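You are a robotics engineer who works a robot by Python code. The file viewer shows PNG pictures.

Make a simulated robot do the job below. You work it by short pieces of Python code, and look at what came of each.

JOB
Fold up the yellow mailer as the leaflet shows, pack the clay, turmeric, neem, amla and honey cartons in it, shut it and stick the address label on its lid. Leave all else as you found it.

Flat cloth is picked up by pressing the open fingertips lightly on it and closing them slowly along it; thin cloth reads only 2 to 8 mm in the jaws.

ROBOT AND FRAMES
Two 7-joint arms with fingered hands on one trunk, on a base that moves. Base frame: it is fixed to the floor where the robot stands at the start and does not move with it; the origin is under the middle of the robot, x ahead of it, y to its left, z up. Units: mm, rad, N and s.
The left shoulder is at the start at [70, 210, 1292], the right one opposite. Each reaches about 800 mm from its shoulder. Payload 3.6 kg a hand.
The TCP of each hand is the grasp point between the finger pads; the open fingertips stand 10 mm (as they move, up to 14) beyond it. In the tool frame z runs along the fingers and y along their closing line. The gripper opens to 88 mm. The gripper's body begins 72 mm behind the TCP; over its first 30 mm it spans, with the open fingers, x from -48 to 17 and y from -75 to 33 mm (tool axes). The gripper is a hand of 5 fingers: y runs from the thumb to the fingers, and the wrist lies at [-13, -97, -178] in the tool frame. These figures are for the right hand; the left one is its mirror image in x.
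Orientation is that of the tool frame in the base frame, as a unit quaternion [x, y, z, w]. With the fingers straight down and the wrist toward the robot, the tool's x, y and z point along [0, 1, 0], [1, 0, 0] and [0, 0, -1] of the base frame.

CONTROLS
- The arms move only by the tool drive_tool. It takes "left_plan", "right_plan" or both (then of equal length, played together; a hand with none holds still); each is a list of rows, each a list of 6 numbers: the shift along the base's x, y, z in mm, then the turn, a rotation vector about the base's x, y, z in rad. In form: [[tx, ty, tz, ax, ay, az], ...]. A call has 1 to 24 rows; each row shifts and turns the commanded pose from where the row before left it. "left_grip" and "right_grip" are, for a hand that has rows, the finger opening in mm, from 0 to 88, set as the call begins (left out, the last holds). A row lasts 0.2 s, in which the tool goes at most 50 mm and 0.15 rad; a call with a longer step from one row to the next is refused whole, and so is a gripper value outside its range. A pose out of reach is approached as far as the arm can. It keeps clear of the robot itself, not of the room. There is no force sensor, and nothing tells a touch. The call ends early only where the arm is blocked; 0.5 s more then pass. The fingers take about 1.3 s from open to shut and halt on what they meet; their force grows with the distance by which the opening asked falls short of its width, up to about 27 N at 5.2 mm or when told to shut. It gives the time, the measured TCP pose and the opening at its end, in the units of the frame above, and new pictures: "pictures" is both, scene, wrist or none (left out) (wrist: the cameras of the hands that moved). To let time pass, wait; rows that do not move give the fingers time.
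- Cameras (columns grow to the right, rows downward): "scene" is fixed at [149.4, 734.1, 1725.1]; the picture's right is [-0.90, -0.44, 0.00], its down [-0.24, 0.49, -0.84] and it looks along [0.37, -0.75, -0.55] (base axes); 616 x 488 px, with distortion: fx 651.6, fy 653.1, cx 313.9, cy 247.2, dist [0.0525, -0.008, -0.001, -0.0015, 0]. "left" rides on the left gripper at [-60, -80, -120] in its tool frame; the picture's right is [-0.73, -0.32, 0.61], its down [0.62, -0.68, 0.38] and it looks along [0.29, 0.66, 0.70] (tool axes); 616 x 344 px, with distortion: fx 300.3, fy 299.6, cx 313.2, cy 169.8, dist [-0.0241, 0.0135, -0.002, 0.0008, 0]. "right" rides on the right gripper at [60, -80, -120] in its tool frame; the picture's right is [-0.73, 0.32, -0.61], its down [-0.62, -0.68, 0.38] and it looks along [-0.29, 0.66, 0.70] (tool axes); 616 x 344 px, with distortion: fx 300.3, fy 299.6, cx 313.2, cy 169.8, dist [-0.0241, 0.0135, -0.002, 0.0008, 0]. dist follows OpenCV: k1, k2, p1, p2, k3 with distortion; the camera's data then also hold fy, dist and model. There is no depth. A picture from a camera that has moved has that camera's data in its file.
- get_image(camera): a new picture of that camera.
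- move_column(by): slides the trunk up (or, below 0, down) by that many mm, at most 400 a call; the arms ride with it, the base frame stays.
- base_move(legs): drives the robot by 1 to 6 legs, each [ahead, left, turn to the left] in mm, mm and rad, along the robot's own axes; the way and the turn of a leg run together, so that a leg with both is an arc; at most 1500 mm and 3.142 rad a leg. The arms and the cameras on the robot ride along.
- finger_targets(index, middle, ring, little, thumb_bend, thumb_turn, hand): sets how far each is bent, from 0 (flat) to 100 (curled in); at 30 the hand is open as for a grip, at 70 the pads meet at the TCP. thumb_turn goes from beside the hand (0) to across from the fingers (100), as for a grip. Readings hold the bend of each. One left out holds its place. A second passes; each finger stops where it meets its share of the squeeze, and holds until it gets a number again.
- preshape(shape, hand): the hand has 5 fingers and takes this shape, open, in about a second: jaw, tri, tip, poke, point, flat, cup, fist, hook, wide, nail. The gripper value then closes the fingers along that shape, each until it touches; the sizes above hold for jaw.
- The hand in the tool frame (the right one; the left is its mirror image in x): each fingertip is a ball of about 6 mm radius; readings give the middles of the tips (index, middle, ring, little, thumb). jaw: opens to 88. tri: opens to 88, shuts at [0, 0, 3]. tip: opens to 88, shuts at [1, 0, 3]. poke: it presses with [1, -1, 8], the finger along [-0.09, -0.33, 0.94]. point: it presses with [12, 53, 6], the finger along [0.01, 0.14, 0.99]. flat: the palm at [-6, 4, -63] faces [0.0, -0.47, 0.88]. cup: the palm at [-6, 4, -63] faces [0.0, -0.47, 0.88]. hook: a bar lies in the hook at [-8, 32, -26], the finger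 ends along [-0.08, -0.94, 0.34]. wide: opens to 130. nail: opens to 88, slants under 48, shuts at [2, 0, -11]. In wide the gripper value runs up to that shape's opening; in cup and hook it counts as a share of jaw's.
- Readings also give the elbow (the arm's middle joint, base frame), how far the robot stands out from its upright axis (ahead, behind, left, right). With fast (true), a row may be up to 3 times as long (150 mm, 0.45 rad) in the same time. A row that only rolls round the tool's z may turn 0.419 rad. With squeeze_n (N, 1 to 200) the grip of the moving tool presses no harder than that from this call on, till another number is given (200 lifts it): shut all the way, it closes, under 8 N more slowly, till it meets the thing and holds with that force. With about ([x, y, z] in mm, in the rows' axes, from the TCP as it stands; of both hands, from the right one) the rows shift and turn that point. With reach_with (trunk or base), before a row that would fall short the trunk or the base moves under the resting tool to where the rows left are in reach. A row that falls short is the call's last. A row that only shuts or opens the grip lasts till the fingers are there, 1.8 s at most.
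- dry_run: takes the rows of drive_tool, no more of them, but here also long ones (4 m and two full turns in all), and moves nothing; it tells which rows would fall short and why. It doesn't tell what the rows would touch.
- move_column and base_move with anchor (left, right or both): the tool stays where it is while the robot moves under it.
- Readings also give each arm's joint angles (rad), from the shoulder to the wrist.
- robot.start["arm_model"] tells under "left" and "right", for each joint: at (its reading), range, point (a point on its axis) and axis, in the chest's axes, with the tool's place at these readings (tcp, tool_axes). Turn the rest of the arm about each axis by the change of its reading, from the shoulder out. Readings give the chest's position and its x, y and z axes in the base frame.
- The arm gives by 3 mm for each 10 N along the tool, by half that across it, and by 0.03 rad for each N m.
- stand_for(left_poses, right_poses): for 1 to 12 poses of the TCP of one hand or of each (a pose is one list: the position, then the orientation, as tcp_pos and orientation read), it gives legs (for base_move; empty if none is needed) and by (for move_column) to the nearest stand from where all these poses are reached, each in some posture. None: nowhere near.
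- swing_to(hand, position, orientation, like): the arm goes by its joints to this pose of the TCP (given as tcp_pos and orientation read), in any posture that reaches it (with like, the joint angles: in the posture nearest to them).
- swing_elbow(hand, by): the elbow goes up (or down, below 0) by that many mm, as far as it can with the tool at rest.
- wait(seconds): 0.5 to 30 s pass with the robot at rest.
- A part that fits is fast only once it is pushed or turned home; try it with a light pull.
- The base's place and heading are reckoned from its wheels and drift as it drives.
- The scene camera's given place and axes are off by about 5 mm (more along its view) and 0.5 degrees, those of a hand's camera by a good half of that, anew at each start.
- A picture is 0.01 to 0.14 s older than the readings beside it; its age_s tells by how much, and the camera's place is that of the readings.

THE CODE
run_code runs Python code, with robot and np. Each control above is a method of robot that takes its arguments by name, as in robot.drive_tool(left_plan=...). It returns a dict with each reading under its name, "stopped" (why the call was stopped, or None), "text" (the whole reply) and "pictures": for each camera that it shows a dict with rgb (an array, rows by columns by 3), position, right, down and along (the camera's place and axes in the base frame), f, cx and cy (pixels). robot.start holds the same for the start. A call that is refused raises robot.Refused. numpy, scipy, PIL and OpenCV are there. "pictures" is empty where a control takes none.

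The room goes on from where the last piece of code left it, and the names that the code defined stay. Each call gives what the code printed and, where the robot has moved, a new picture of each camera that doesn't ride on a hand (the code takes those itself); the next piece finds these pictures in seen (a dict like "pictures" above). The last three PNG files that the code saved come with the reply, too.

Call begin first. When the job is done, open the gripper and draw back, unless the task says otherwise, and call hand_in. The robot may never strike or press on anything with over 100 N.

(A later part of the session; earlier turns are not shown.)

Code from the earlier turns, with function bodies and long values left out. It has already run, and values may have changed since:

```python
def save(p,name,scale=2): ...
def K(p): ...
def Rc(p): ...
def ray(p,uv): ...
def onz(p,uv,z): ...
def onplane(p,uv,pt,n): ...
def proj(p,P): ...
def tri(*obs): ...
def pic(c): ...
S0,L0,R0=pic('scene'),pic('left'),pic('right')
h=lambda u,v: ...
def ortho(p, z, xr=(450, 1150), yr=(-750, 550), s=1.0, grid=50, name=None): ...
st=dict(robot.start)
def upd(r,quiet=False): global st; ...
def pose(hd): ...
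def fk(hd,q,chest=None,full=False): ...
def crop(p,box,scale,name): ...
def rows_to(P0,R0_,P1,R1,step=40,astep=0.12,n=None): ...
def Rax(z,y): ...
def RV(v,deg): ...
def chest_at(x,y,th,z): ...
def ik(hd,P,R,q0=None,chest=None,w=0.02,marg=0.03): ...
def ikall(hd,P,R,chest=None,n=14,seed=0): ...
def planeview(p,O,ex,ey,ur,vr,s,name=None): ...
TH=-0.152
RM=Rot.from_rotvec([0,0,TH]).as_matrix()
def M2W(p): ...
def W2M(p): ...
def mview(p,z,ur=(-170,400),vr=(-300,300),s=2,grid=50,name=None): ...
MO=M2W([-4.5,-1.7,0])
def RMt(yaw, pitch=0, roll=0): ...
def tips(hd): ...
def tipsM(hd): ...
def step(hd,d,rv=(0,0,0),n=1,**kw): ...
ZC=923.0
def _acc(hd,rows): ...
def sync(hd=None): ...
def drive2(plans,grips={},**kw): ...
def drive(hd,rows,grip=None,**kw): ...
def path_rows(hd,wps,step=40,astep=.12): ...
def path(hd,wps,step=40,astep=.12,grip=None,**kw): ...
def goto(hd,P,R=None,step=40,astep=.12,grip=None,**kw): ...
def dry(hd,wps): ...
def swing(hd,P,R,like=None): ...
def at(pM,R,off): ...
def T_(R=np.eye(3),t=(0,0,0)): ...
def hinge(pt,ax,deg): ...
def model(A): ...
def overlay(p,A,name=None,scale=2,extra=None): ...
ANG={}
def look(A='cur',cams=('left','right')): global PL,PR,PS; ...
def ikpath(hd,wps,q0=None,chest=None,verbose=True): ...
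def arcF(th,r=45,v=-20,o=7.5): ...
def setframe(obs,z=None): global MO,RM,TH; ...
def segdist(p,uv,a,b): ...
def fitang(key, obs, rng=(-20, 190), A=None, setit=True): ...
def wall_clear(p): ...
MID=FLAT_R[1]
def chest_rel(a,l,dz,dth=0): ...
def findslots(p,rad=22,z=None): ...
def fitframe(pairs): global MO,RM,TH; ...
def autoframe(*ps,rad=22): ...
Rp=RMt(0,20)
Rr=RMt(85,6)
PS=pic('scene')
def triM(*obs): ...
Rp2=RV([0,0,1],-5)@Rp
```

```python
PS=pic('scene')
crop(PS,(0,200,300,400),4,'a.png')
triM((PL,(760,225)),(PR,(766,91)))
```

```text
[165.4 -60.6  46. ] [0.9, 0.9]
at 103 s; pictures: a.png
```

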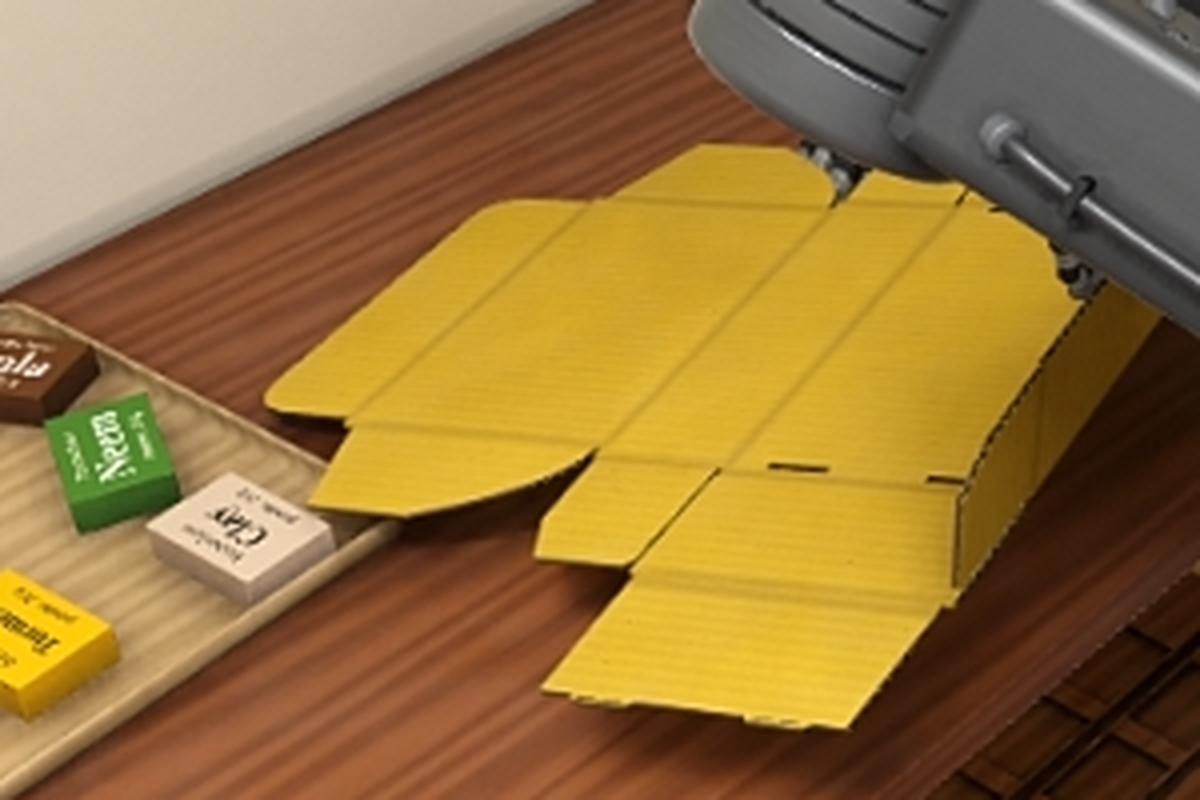

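```python
upd(robot.finger_targets(hand='left',ring=45,little=45))
print(st['left_bend'],st['left_fingertips'])
path('right',[at([200,-85,935],Rr,MID),at([238,-85,935],Rr,MID),at([238,-70,935],Rr,MID),at([238,-70,965],Rr,MID),at([238,-125,965],Rr,MID)],step=10)
look(None,cams=('left','right','scene'))
crop(PS,(0,200,300,400),4,'scene.png')
```

```text
[67.0, 72.0, 52.0, 49.0, 68.0, 100.0] [[-6.3, 4.6, 4.2], [9.7, 1.4, 1.3], [23.6, 22.4, 4.0], [39.1, 30.3, -8.6], [-1.4, -7.2, 1.8]]
right off cmd by (M) [ -5.5  40.3 -30.9] 0.002
t: 106.5
left_tcp_pos: [614.2, -93.4, 1066.1]
left_orientation: [0.762, 0.624, 0.112, 0.135]
left_grip_width: 0.0
left_shape: fingers
left_bend: [67.0, 72.0, 52.0, 49.0, 68.0, 100.0]
left_fingertips: [[-6.3, 4.6, 4.2], [10.7, 1.6, 1.8], [23.6, 22.4, 4.0], [39.1, 30.3, -8.6], [-0.9, -5.5, 1.2]]
left_joint angles: [2.019, -0.03, -2.005, 2.251, 0.686, -1.393, 2.189]
left_elbow: [529.1, 179.9, 1367.0]
right_tcp_pos: [886.2, -312.6, 908.9]
right_orientation: [0.099, 0.994, 0.053, 0.006]
right_grip_width: 80.6
right_shape: flat
right_bend: [0.0, 0.0, 0.0, 0.0, 32.0, 0.0]
right_fingertips: [[10.1, 81
Traceback (most recent call last):
  File "code37", line 4, in <module>
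    path('right',[at([200,-85,935],Rr,MID),at([238,-85,935],Rr,MID),at([238,-70,935],Rr,MID),at([238,-70,965],Rr,MID),at([238,-125,965],Rr,MID)],step=10)
    ~~~~^^^^^^^^^^^^^^^^^^^^^^^^^^^^^^^^^^^^^^^^^^^^^^^^^^^^^^^^^^^^^^^^^^^^^^^^^^^^^^^^^^^^^^^^^^^^^^^^^^^^^^^^^^^^^^^^^^^^^^^^^^^^^^^^^^^^^^^^^^^^^^^^^
  File "code16", line 36, in path
    def path(hd,wps,step=40,astep=.12,grip=None,**kw): return drive(hd,path_rows(hd,wps,step,astep),grip,**kw)
                                                              ~~~~~^^^^^^^^^^^^^^^^^^^^^^^^^^^^^^^^^^^^^^^^^^^
  File "code16", line 29, in drive
    def drive(hd,rows,grip=None,**kw): return drive2({hd:rows},{hd:grip},**kw)
                                              ~~~~~~^^^^^^^^^^^^^^^^^^^^^^^^^^
  File "code16", line 27, in drive2
    raise RuntimeError('move stopped')
RuntimeError: move stopped
at 107 s; pictures: scene
```

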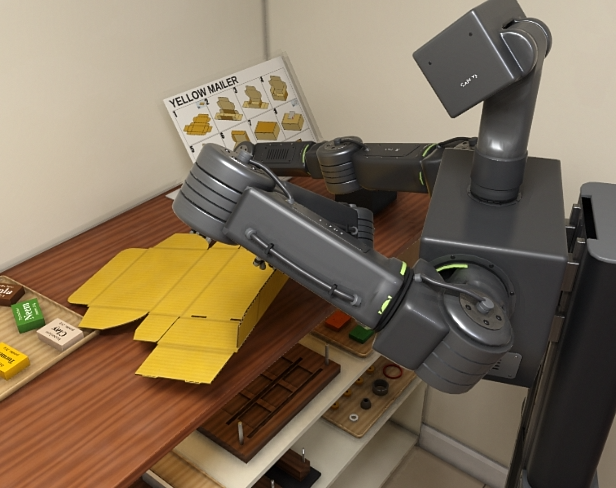

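```python
print(tipsM('right')-[0,0,ZC],st['right_joint angles'],st['right_elbow'])
def go(hd,wps,step=40,astep=.12,grip=None,**kw):
    for i in range(0,len(wps),24):
        pass
    if not dry(hd,wps[:24]): raise RuntimeError('not in reach')
    return path(hd,wps,step,astep,grip,**kw)
Rr=RMt(80,6)
go('right',[at([226,-70,936],Rr,MID),at([224,-70,965],Rr,MID),at([218,-120,965],Rr,MID)],step=10)
look(None,cams=('left','right','scene'))
crop(PS,(0,200,300,400),4,'scene.png')
```

```text
[[ 212.774  -91.433   15.611]
 [ 232.544  -84.732   11.309]
 [ 250.619  -94.921   12.431]
 [ 267.103 -115.044   22.734]
 [ 186.099 -123.944   30.867]] [1.251, 0.578, -1.531, 0.208, 2.424, -1.361, -1.778] [598.9, -340.0, 1159.6]
every row is in reach
at 109 s; pictures: scene, left.png, right.png, scene.png
```

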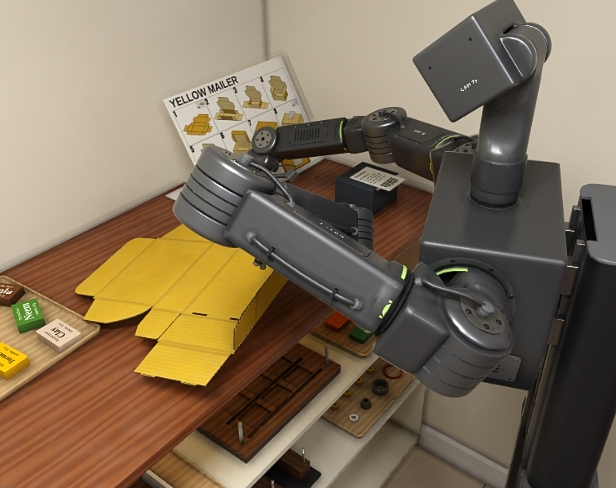

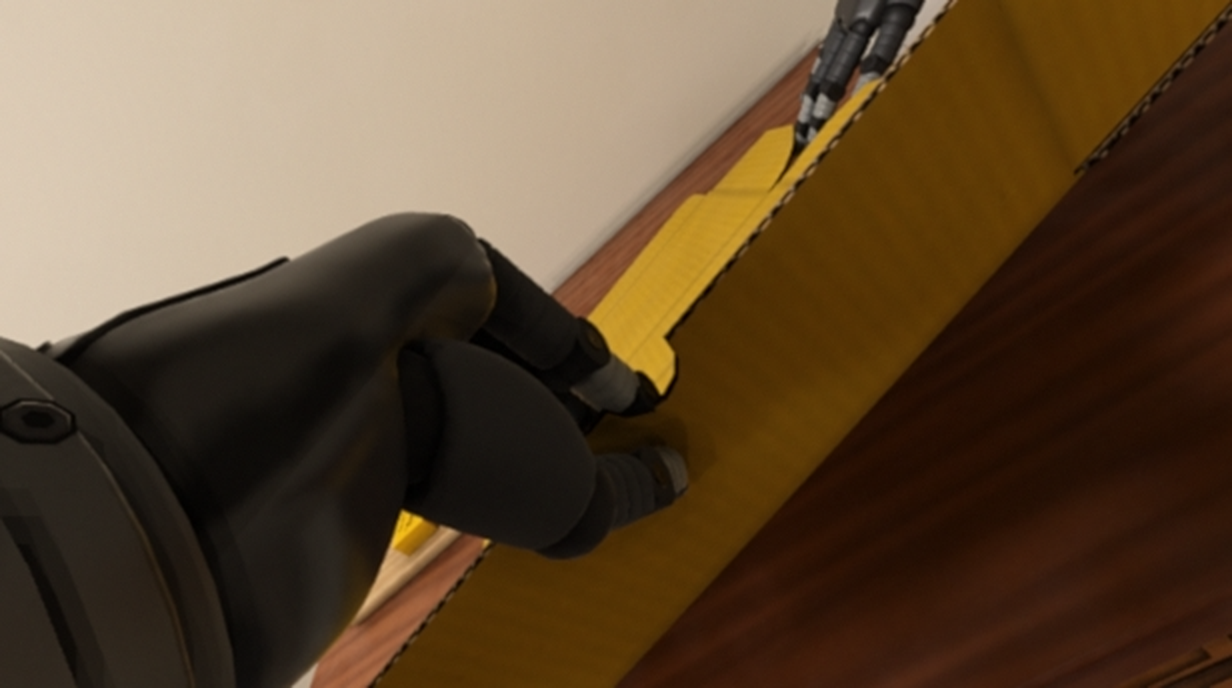

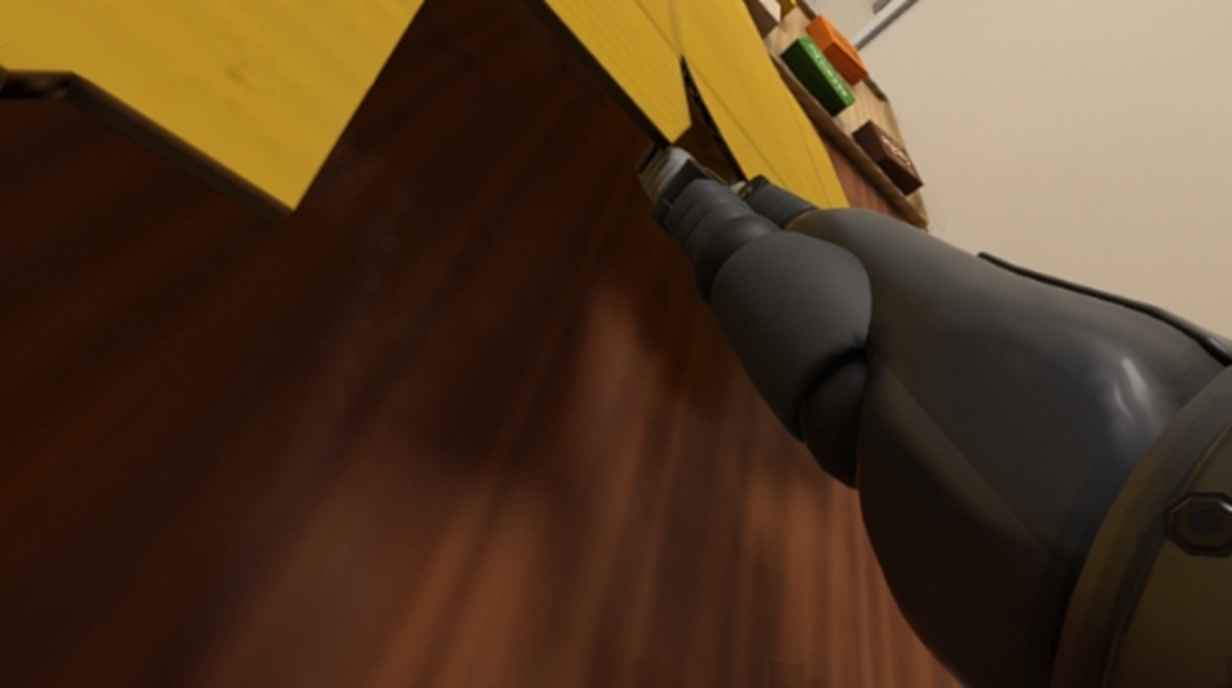

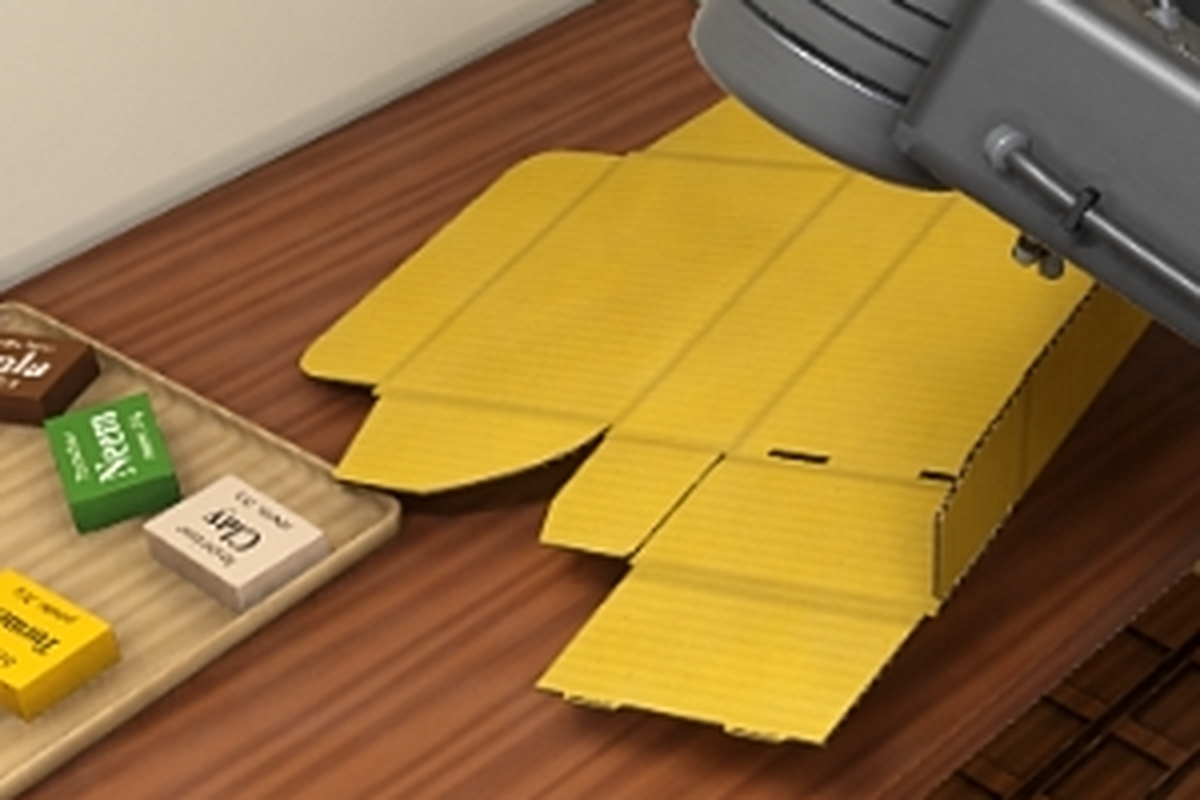

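```python
triM((PL,(768,192)),(PR,(683,57)))
triM((PL,(793,126)),(PS,(2*(0+800/4),2*(200+85/4))))
triM((PL,(708,194)),(PS,(2*(0+638/4),2*(200+152/4))))
print(tipsM('right')-[0,0,ZC],st['left_fingertips'])
crop(PL,(330,0,500,130),6,'a.png')
```

```text
[167.1 -78.7  59.3] [1.0, 1.0]
[ 253.3 -136.2   49. ] [4.9, 4.9]
[302.3 -57.   34.9] [1.2, 1.2]
[[ 196.033 -125.771   46.305]
 [ 216.331 -121.859   41.738]
 [ 231.694 -132.539   42.405]
 [ 248.072 -154.099   53.321]
 [ 166.621 -155.77    61.677]] [[-6.3, 4.6, 4.2], [10.7, 1.6, 1.8], [23.6, 22.4, 4.0], [39.1, 30.3, -8.6], [-0.9, -5.5, 1.2]]
at 109 s; pictures: a.png
```

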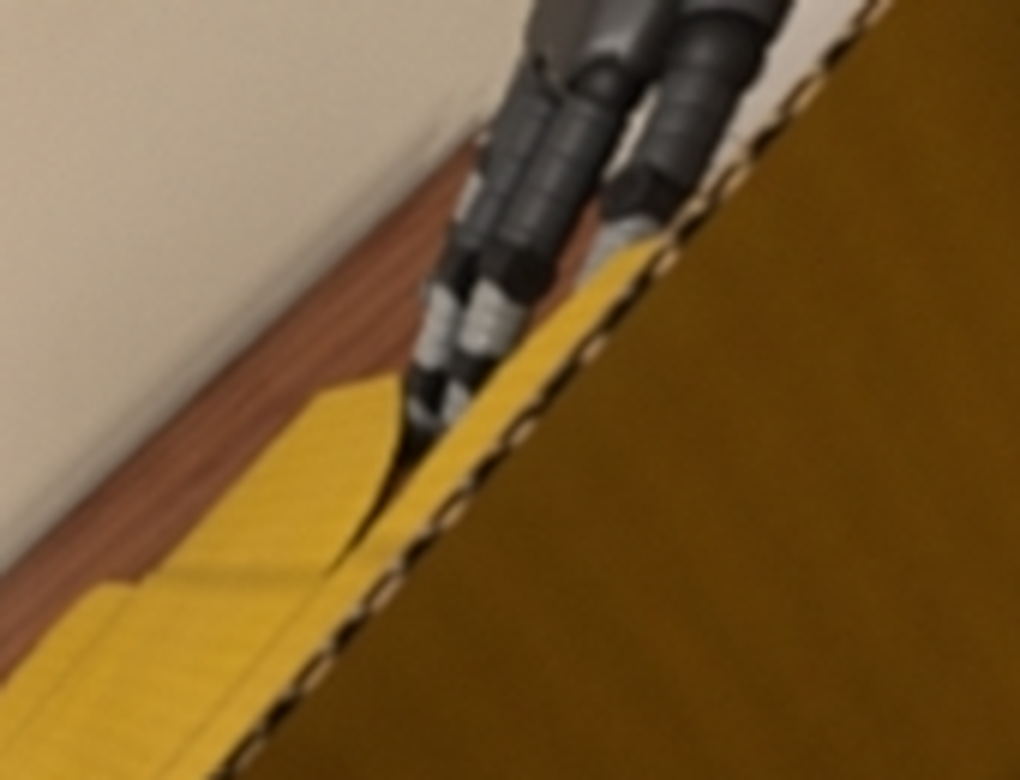

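```python
go('right',[at([220,-120,936],Rr,MID),at([224,-72,935],Rr,MID)],step=10)
go('left',[(M2W([-78,56,1050]),RMt(0,15)),(M2W([-78,56,1000]),RMt(0,15))],step=8)
look(None,cams=('left','right','scene'))
crop(PS,(0,200,300,400),4,'scene.png')
```

```text
every row is in reach
every row is in reach
at 116 s; pictures: scene, left.png, right.png, scene.png
```

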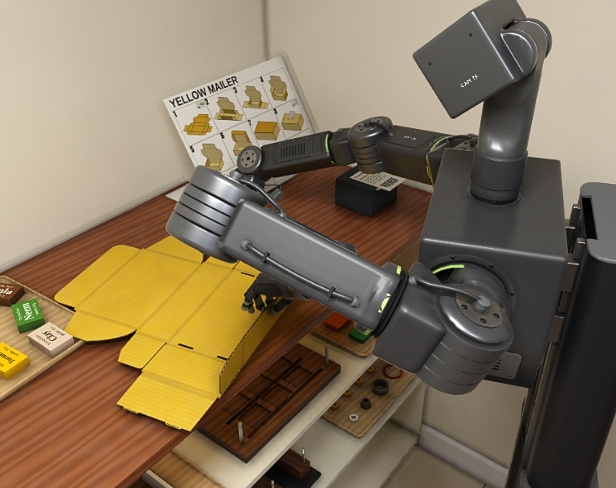

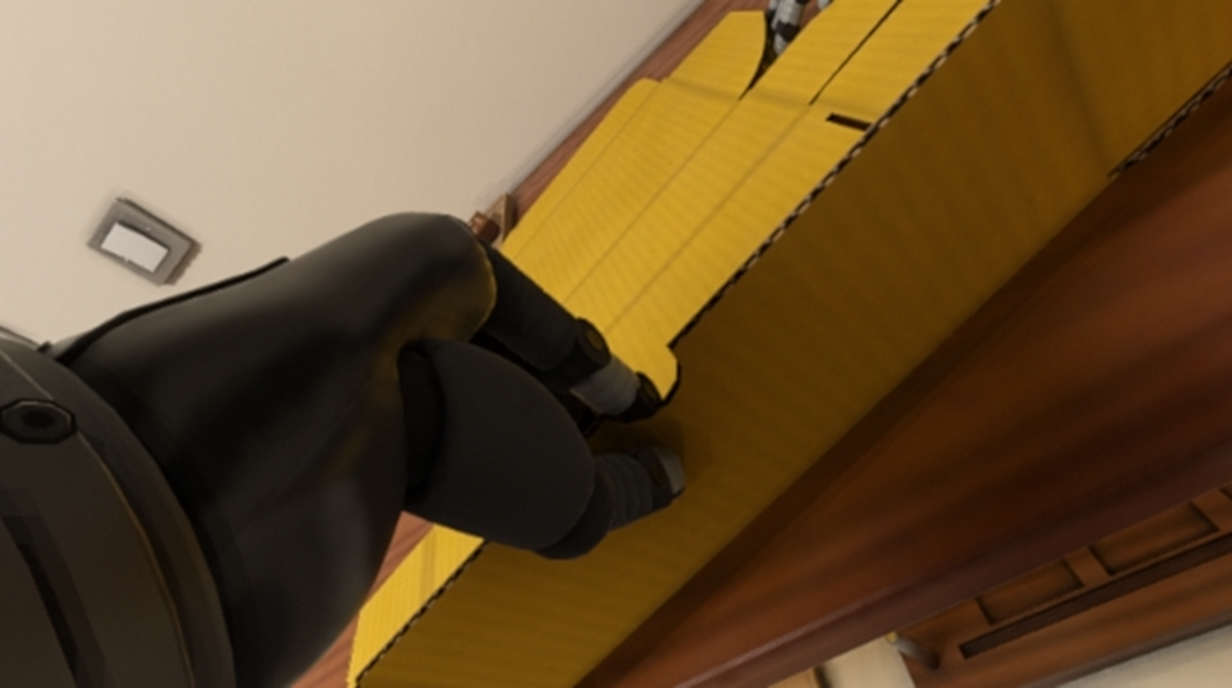

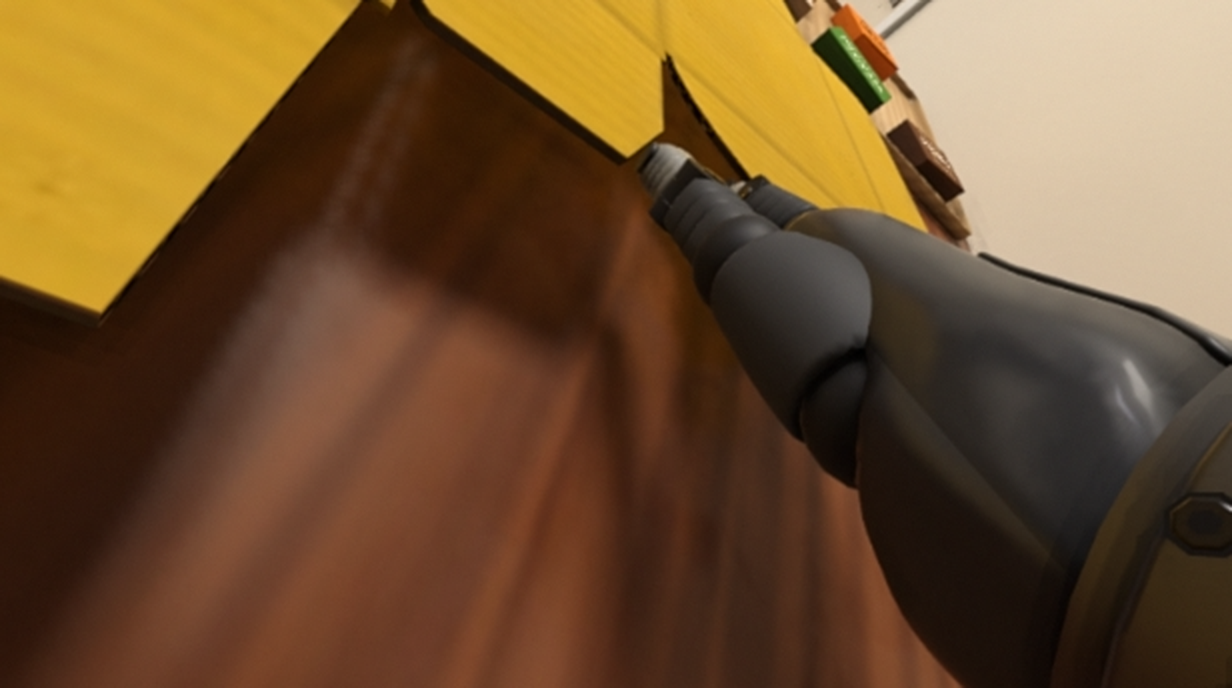

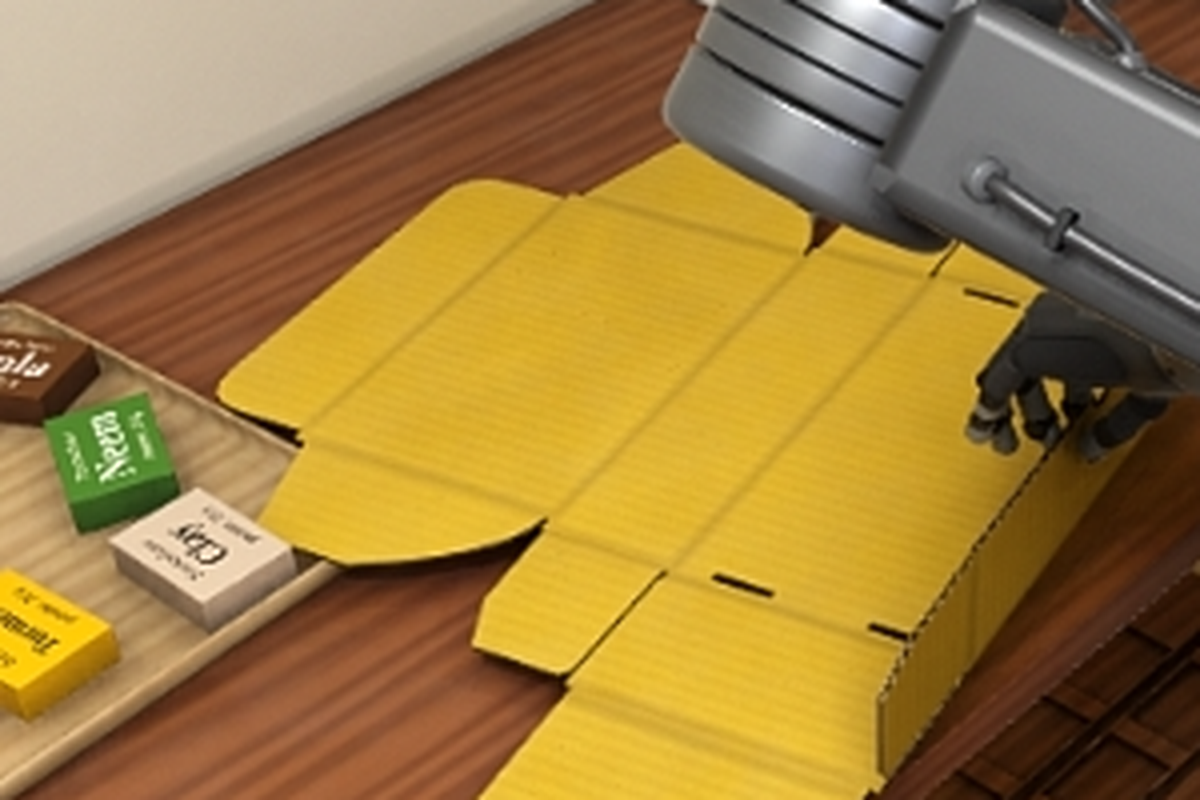

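```python
go('left',[(M2W([-78,56,1075]),RMt(0,15)),(M2W([-84,0,1075]),RMt(-5,15))],step=8)
look(None,cams=('left','right','scene'))
crop(PS,(0,200,300,400),4,'scene.png')
print(st['left_fingertips'])
```

```text
every row is in reach
[[-6.1, 7.1, 4.1], [10.2, 2.2, 1.7], [23.6, 22.4, 4.0], [39.1, 30.3, -8.6], [-2.0, -6.1, 1.6]]
at 120 s; pictures: scene, left.png, right.png, scene.png
```

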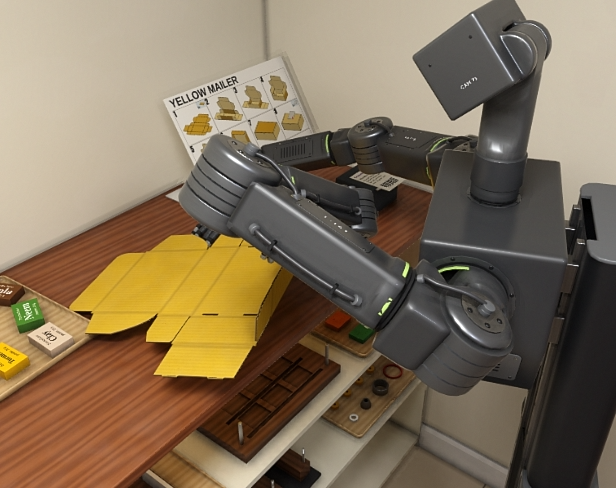

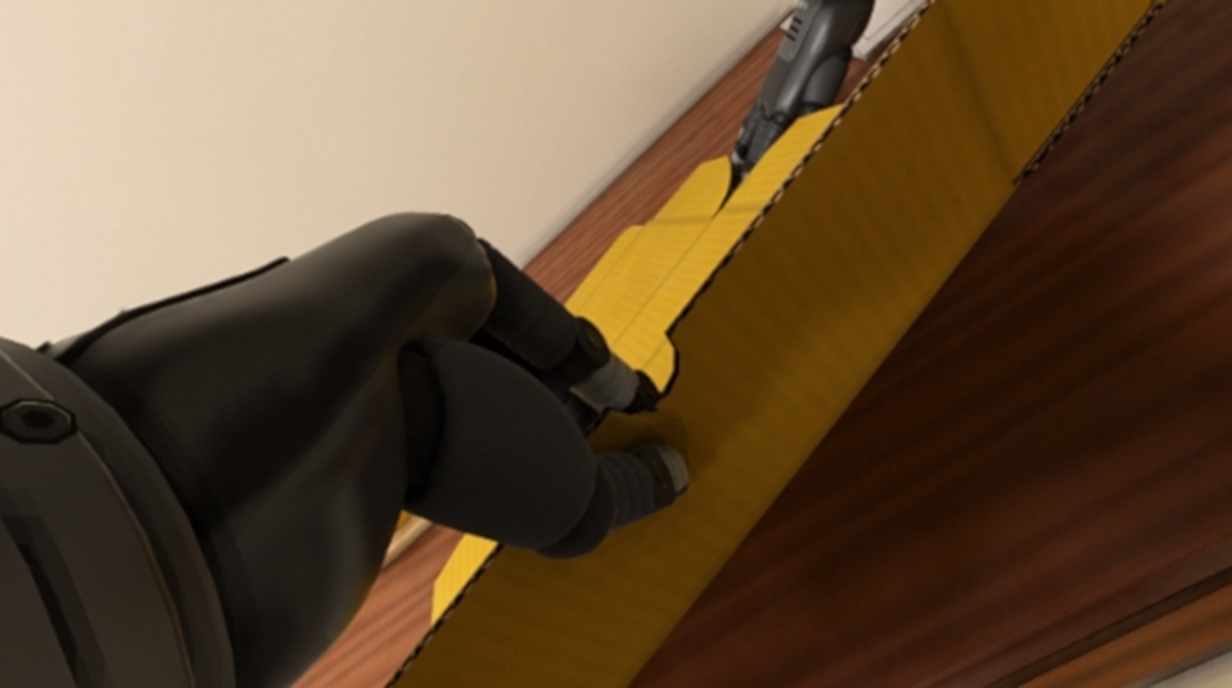

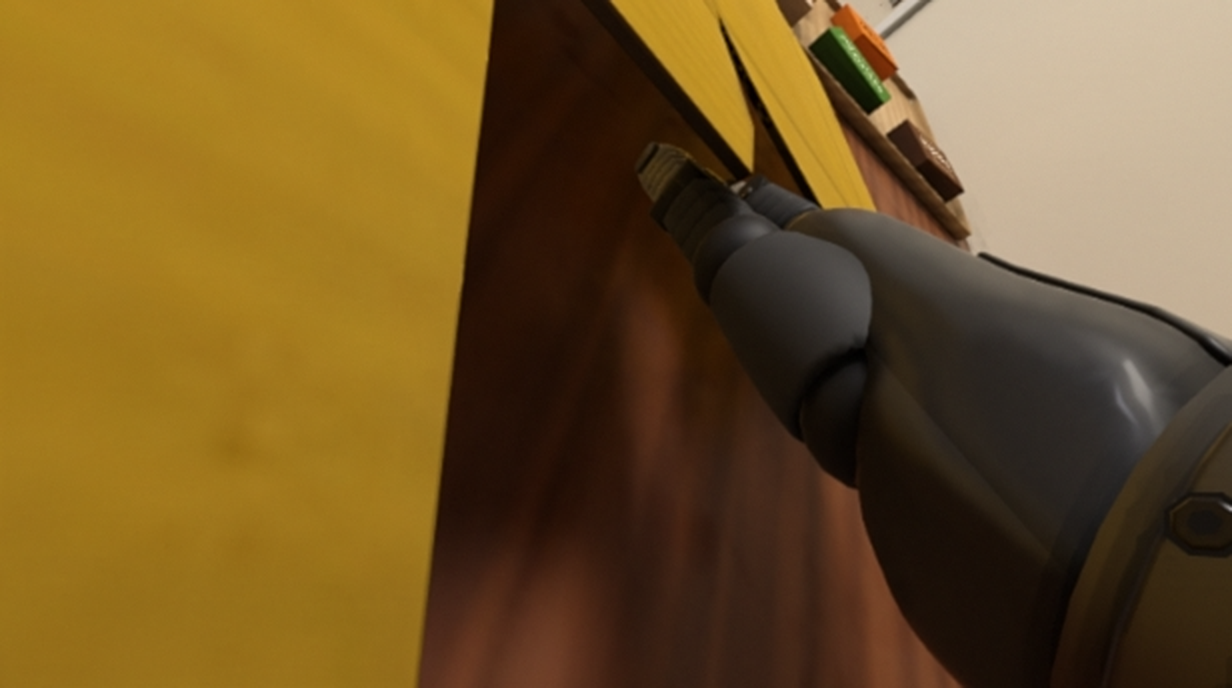

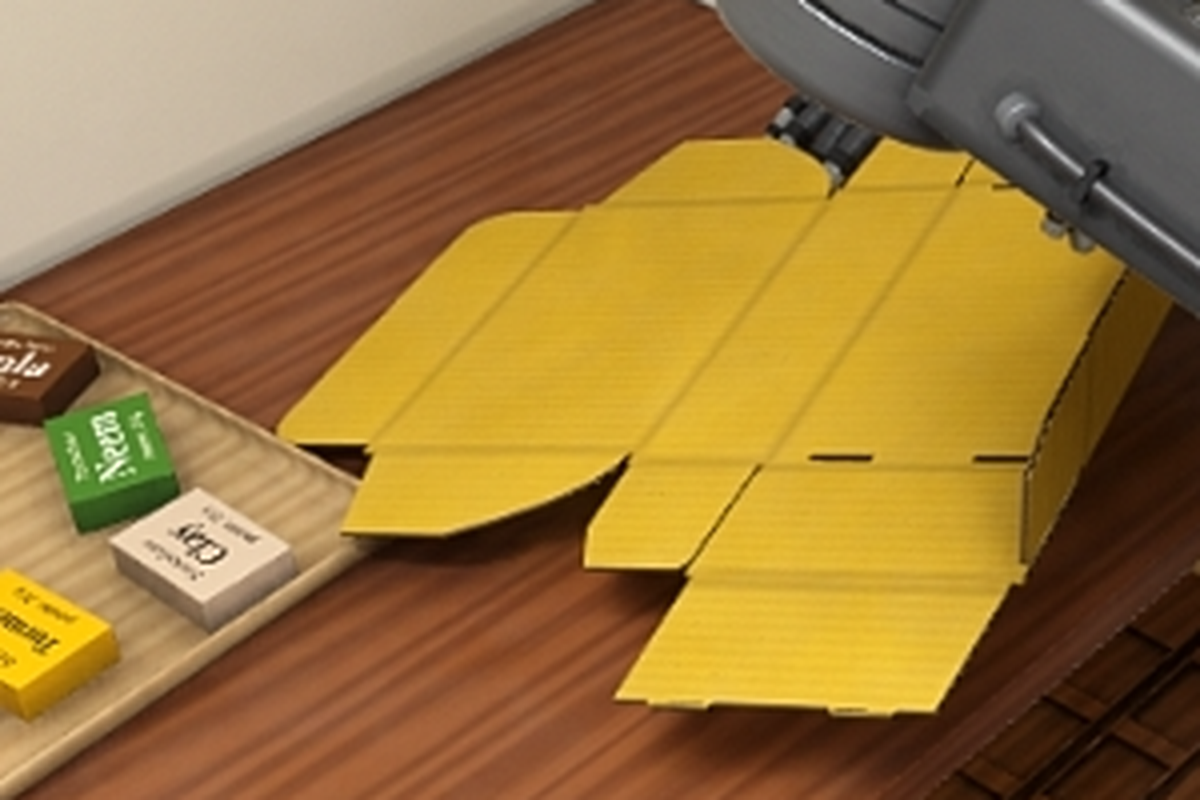

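```python
sc=lambda x,y:(2*(x/4),2*(200+y/4))
triM((PL,(714,217)),(PR,(718,15)),(PS,sc(828,197)))
triM((PL,(795,118)),(PR,(751,172)))
triM((PL,(729,157)),(PS,sc(757,138)))
triM((PL,(700,163)),(PS,sc(684,141)))
print(tipsM('right')-[0,0,ZC],W2M(PR['position'])-[0,0,ZC])
print('tray corner',W2M(onz(S0,h(200,660),935)),W2M(onz(S0,h(5,551),935)))
```

```text
[166.2 -58.7  52.9] [1.5, 0.7, 1.0]
[ 170.9 -138.2   60. ] [0.1, 0.1]
[ 256.3 -102.    34.8] [1.9, 1.9]
[294.7 -84.5  30.6] [0.7, 0.7]
[[ 201.48   -76.164   17.105]
 [ 221.212  -73.703    9.863]
 [ 239.173  -81.822   17.579]
 [ 253.573 -104.768   24.697]
 [ 172.068 -106.163   32.477]] [ 125.032 -234.653   99.2  ]
tray corner [200.862 209.799 935.   ] [500.838 194.201 935.   ]
at 120 s; pictures: none, as the robot has not moved
```

```python
go('left',[(M2W([-84,4,1030]),RMt(0,12)),(M2W([-84,6,979]),RMt(3,12))],step=8)
print(st['left_joint angles'])
step('left',[0,0,0],grip=40)
go('left',[(M2W([-84,10,1040]),RMt(0,15))],step=15)
look(None,cams=('left','right','scene'))
crop(PS,(0,200,300,400),4,'scene.png')
print(st['left_shape'],st['left_fingertips'])
```

```text
every row is in reach
[1.817, -0.164, -2.1, 2.08, 0.723, -1.428, 2.265]
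every row is in reach
jaw [[-5.5, 25.5, 4.1], [8.9, 25.1, 2.7], [22.9, 26.4, -0.3], [36.7, 28.0, -10.9], [0.3, -27.0, 1.8]]
at 127 s; pictures: scene, left.png, right.png, scene.png
```

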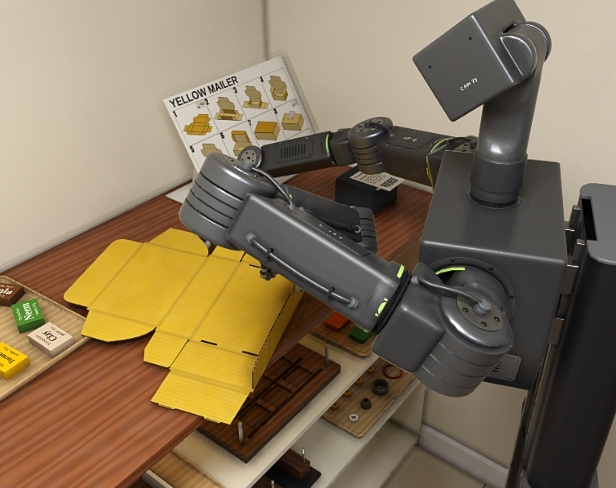

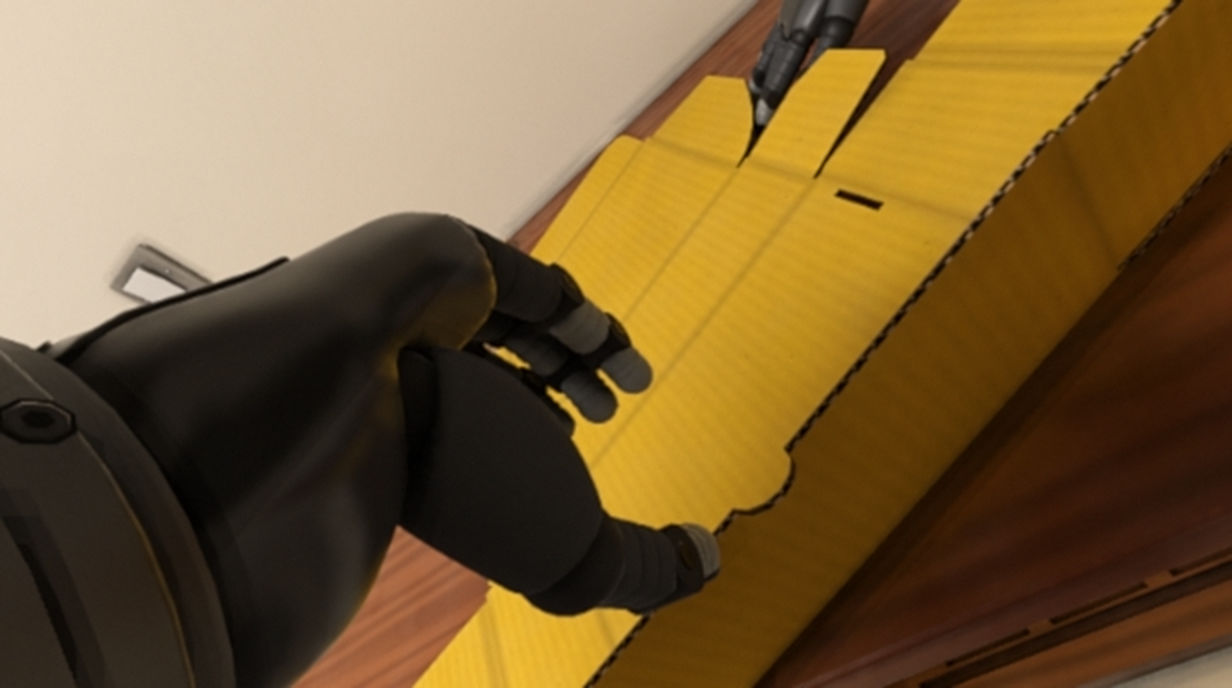

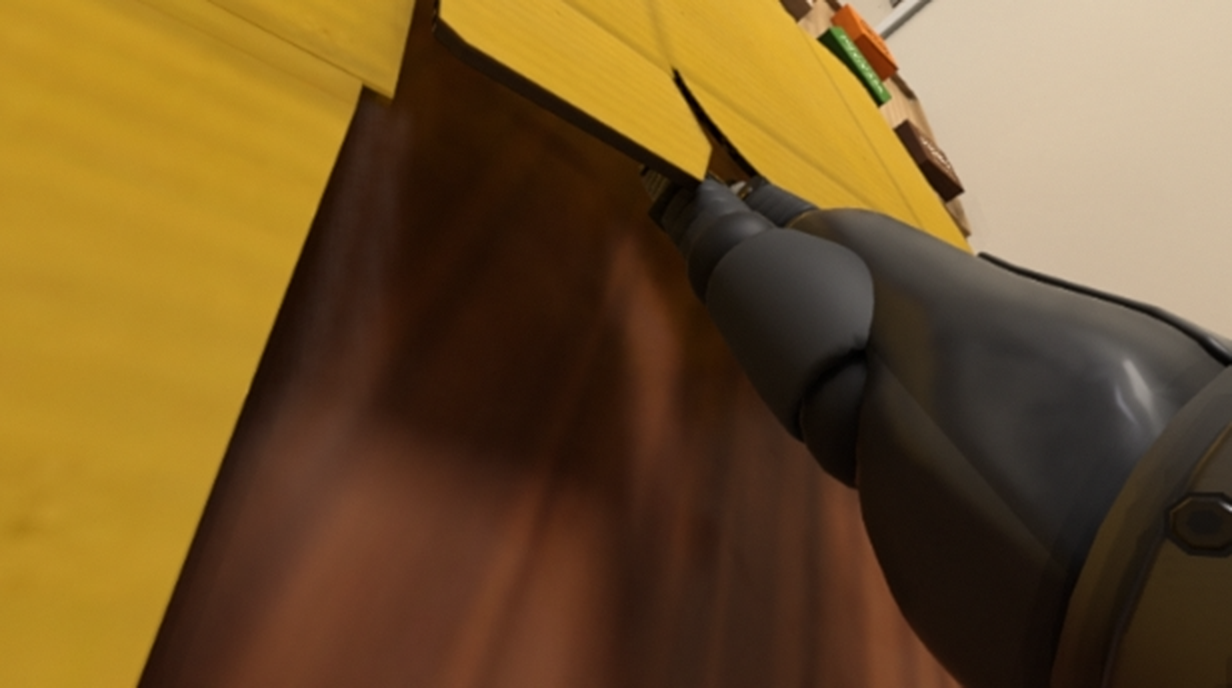

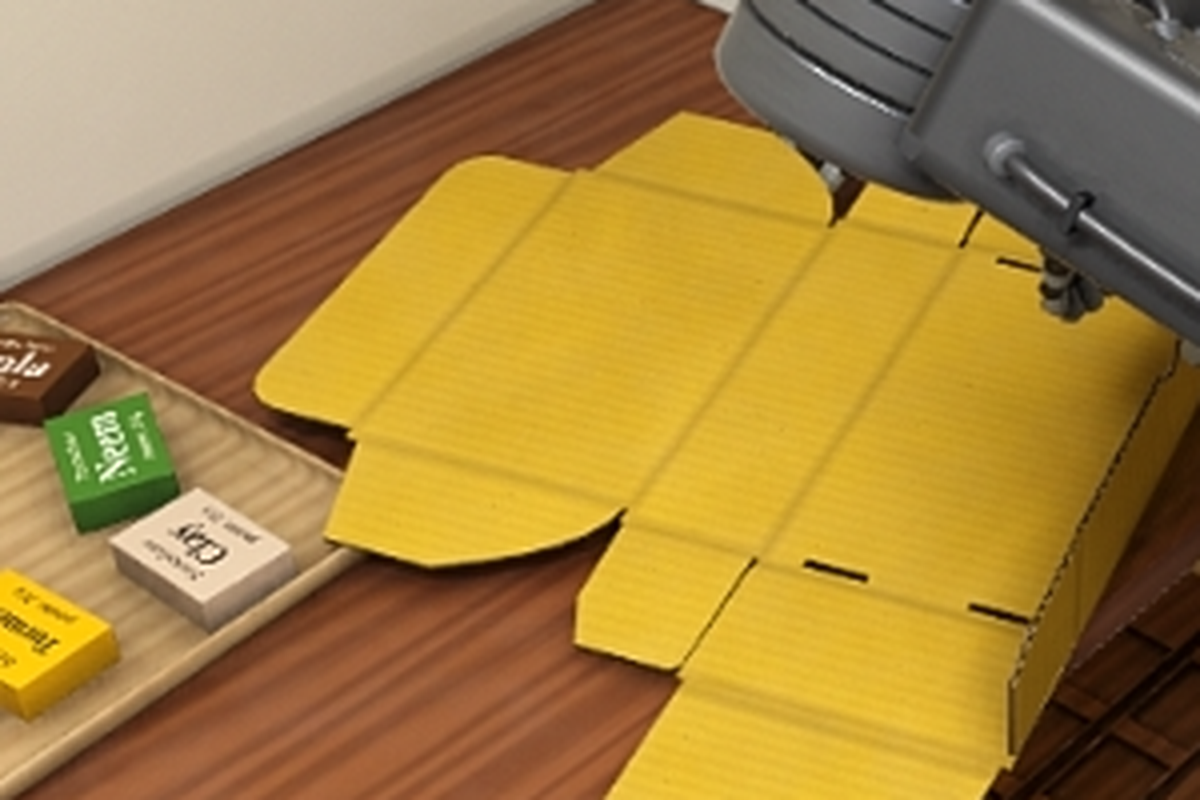

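```python
MO0,RM0,TH0=MO.copy(),RM.copy(),TH
X=triM((PL,(817,177)),(PS,sc(961,247)))
fitframe([(onz(PS,h(*sc(836,571)),ZC+9)[:2],(41,111.5)),(onz(PS,h(*sc(998,613)),ZC+2)[:2],(-41,111.5)),(M2W(X)[:2],(78,-116))])
print(tipsM('right')-[0,0,ZC])
Rh=RMt(-80)
go('left',[(M2W([-30,-10,1040]),RMt(-50,8)),(M2W([-5,-20,1020]),Rh),(M2W([-5,-20,960]),Rh)],step=25)
go('left',[(M2W([-5,-20,930]),Rh)],step=6)
print(st['left_tcp_pos'],st['left_joint angles'])
ANG.update(B=15)
look(cams=('left','right','scene'))
```

```text
[101.6 -84.6  29.8] [0.6, 0.6]
3 pts shift (old M) [-0.8  9.   0. ] turn deg 13.86 res [2.5 3.7 1.2]
[[ 176.08  -131.212   16.905]
 [ 195.074 -133.518    9.433]
 [ 210.339 -144.983   15.6  ]
 [ 219.805 -171.462   24.497]
 [ 141.111 -153.522   31.282]]
every row is in reach
every row is in reach
[687.9, -131.2, 931.8] [1.613, 0.023, -2.047, 1.463, 1.73, -0.454, -0.091]
at 132 s; pictures: scene, left.png, right.png, scene.png
```

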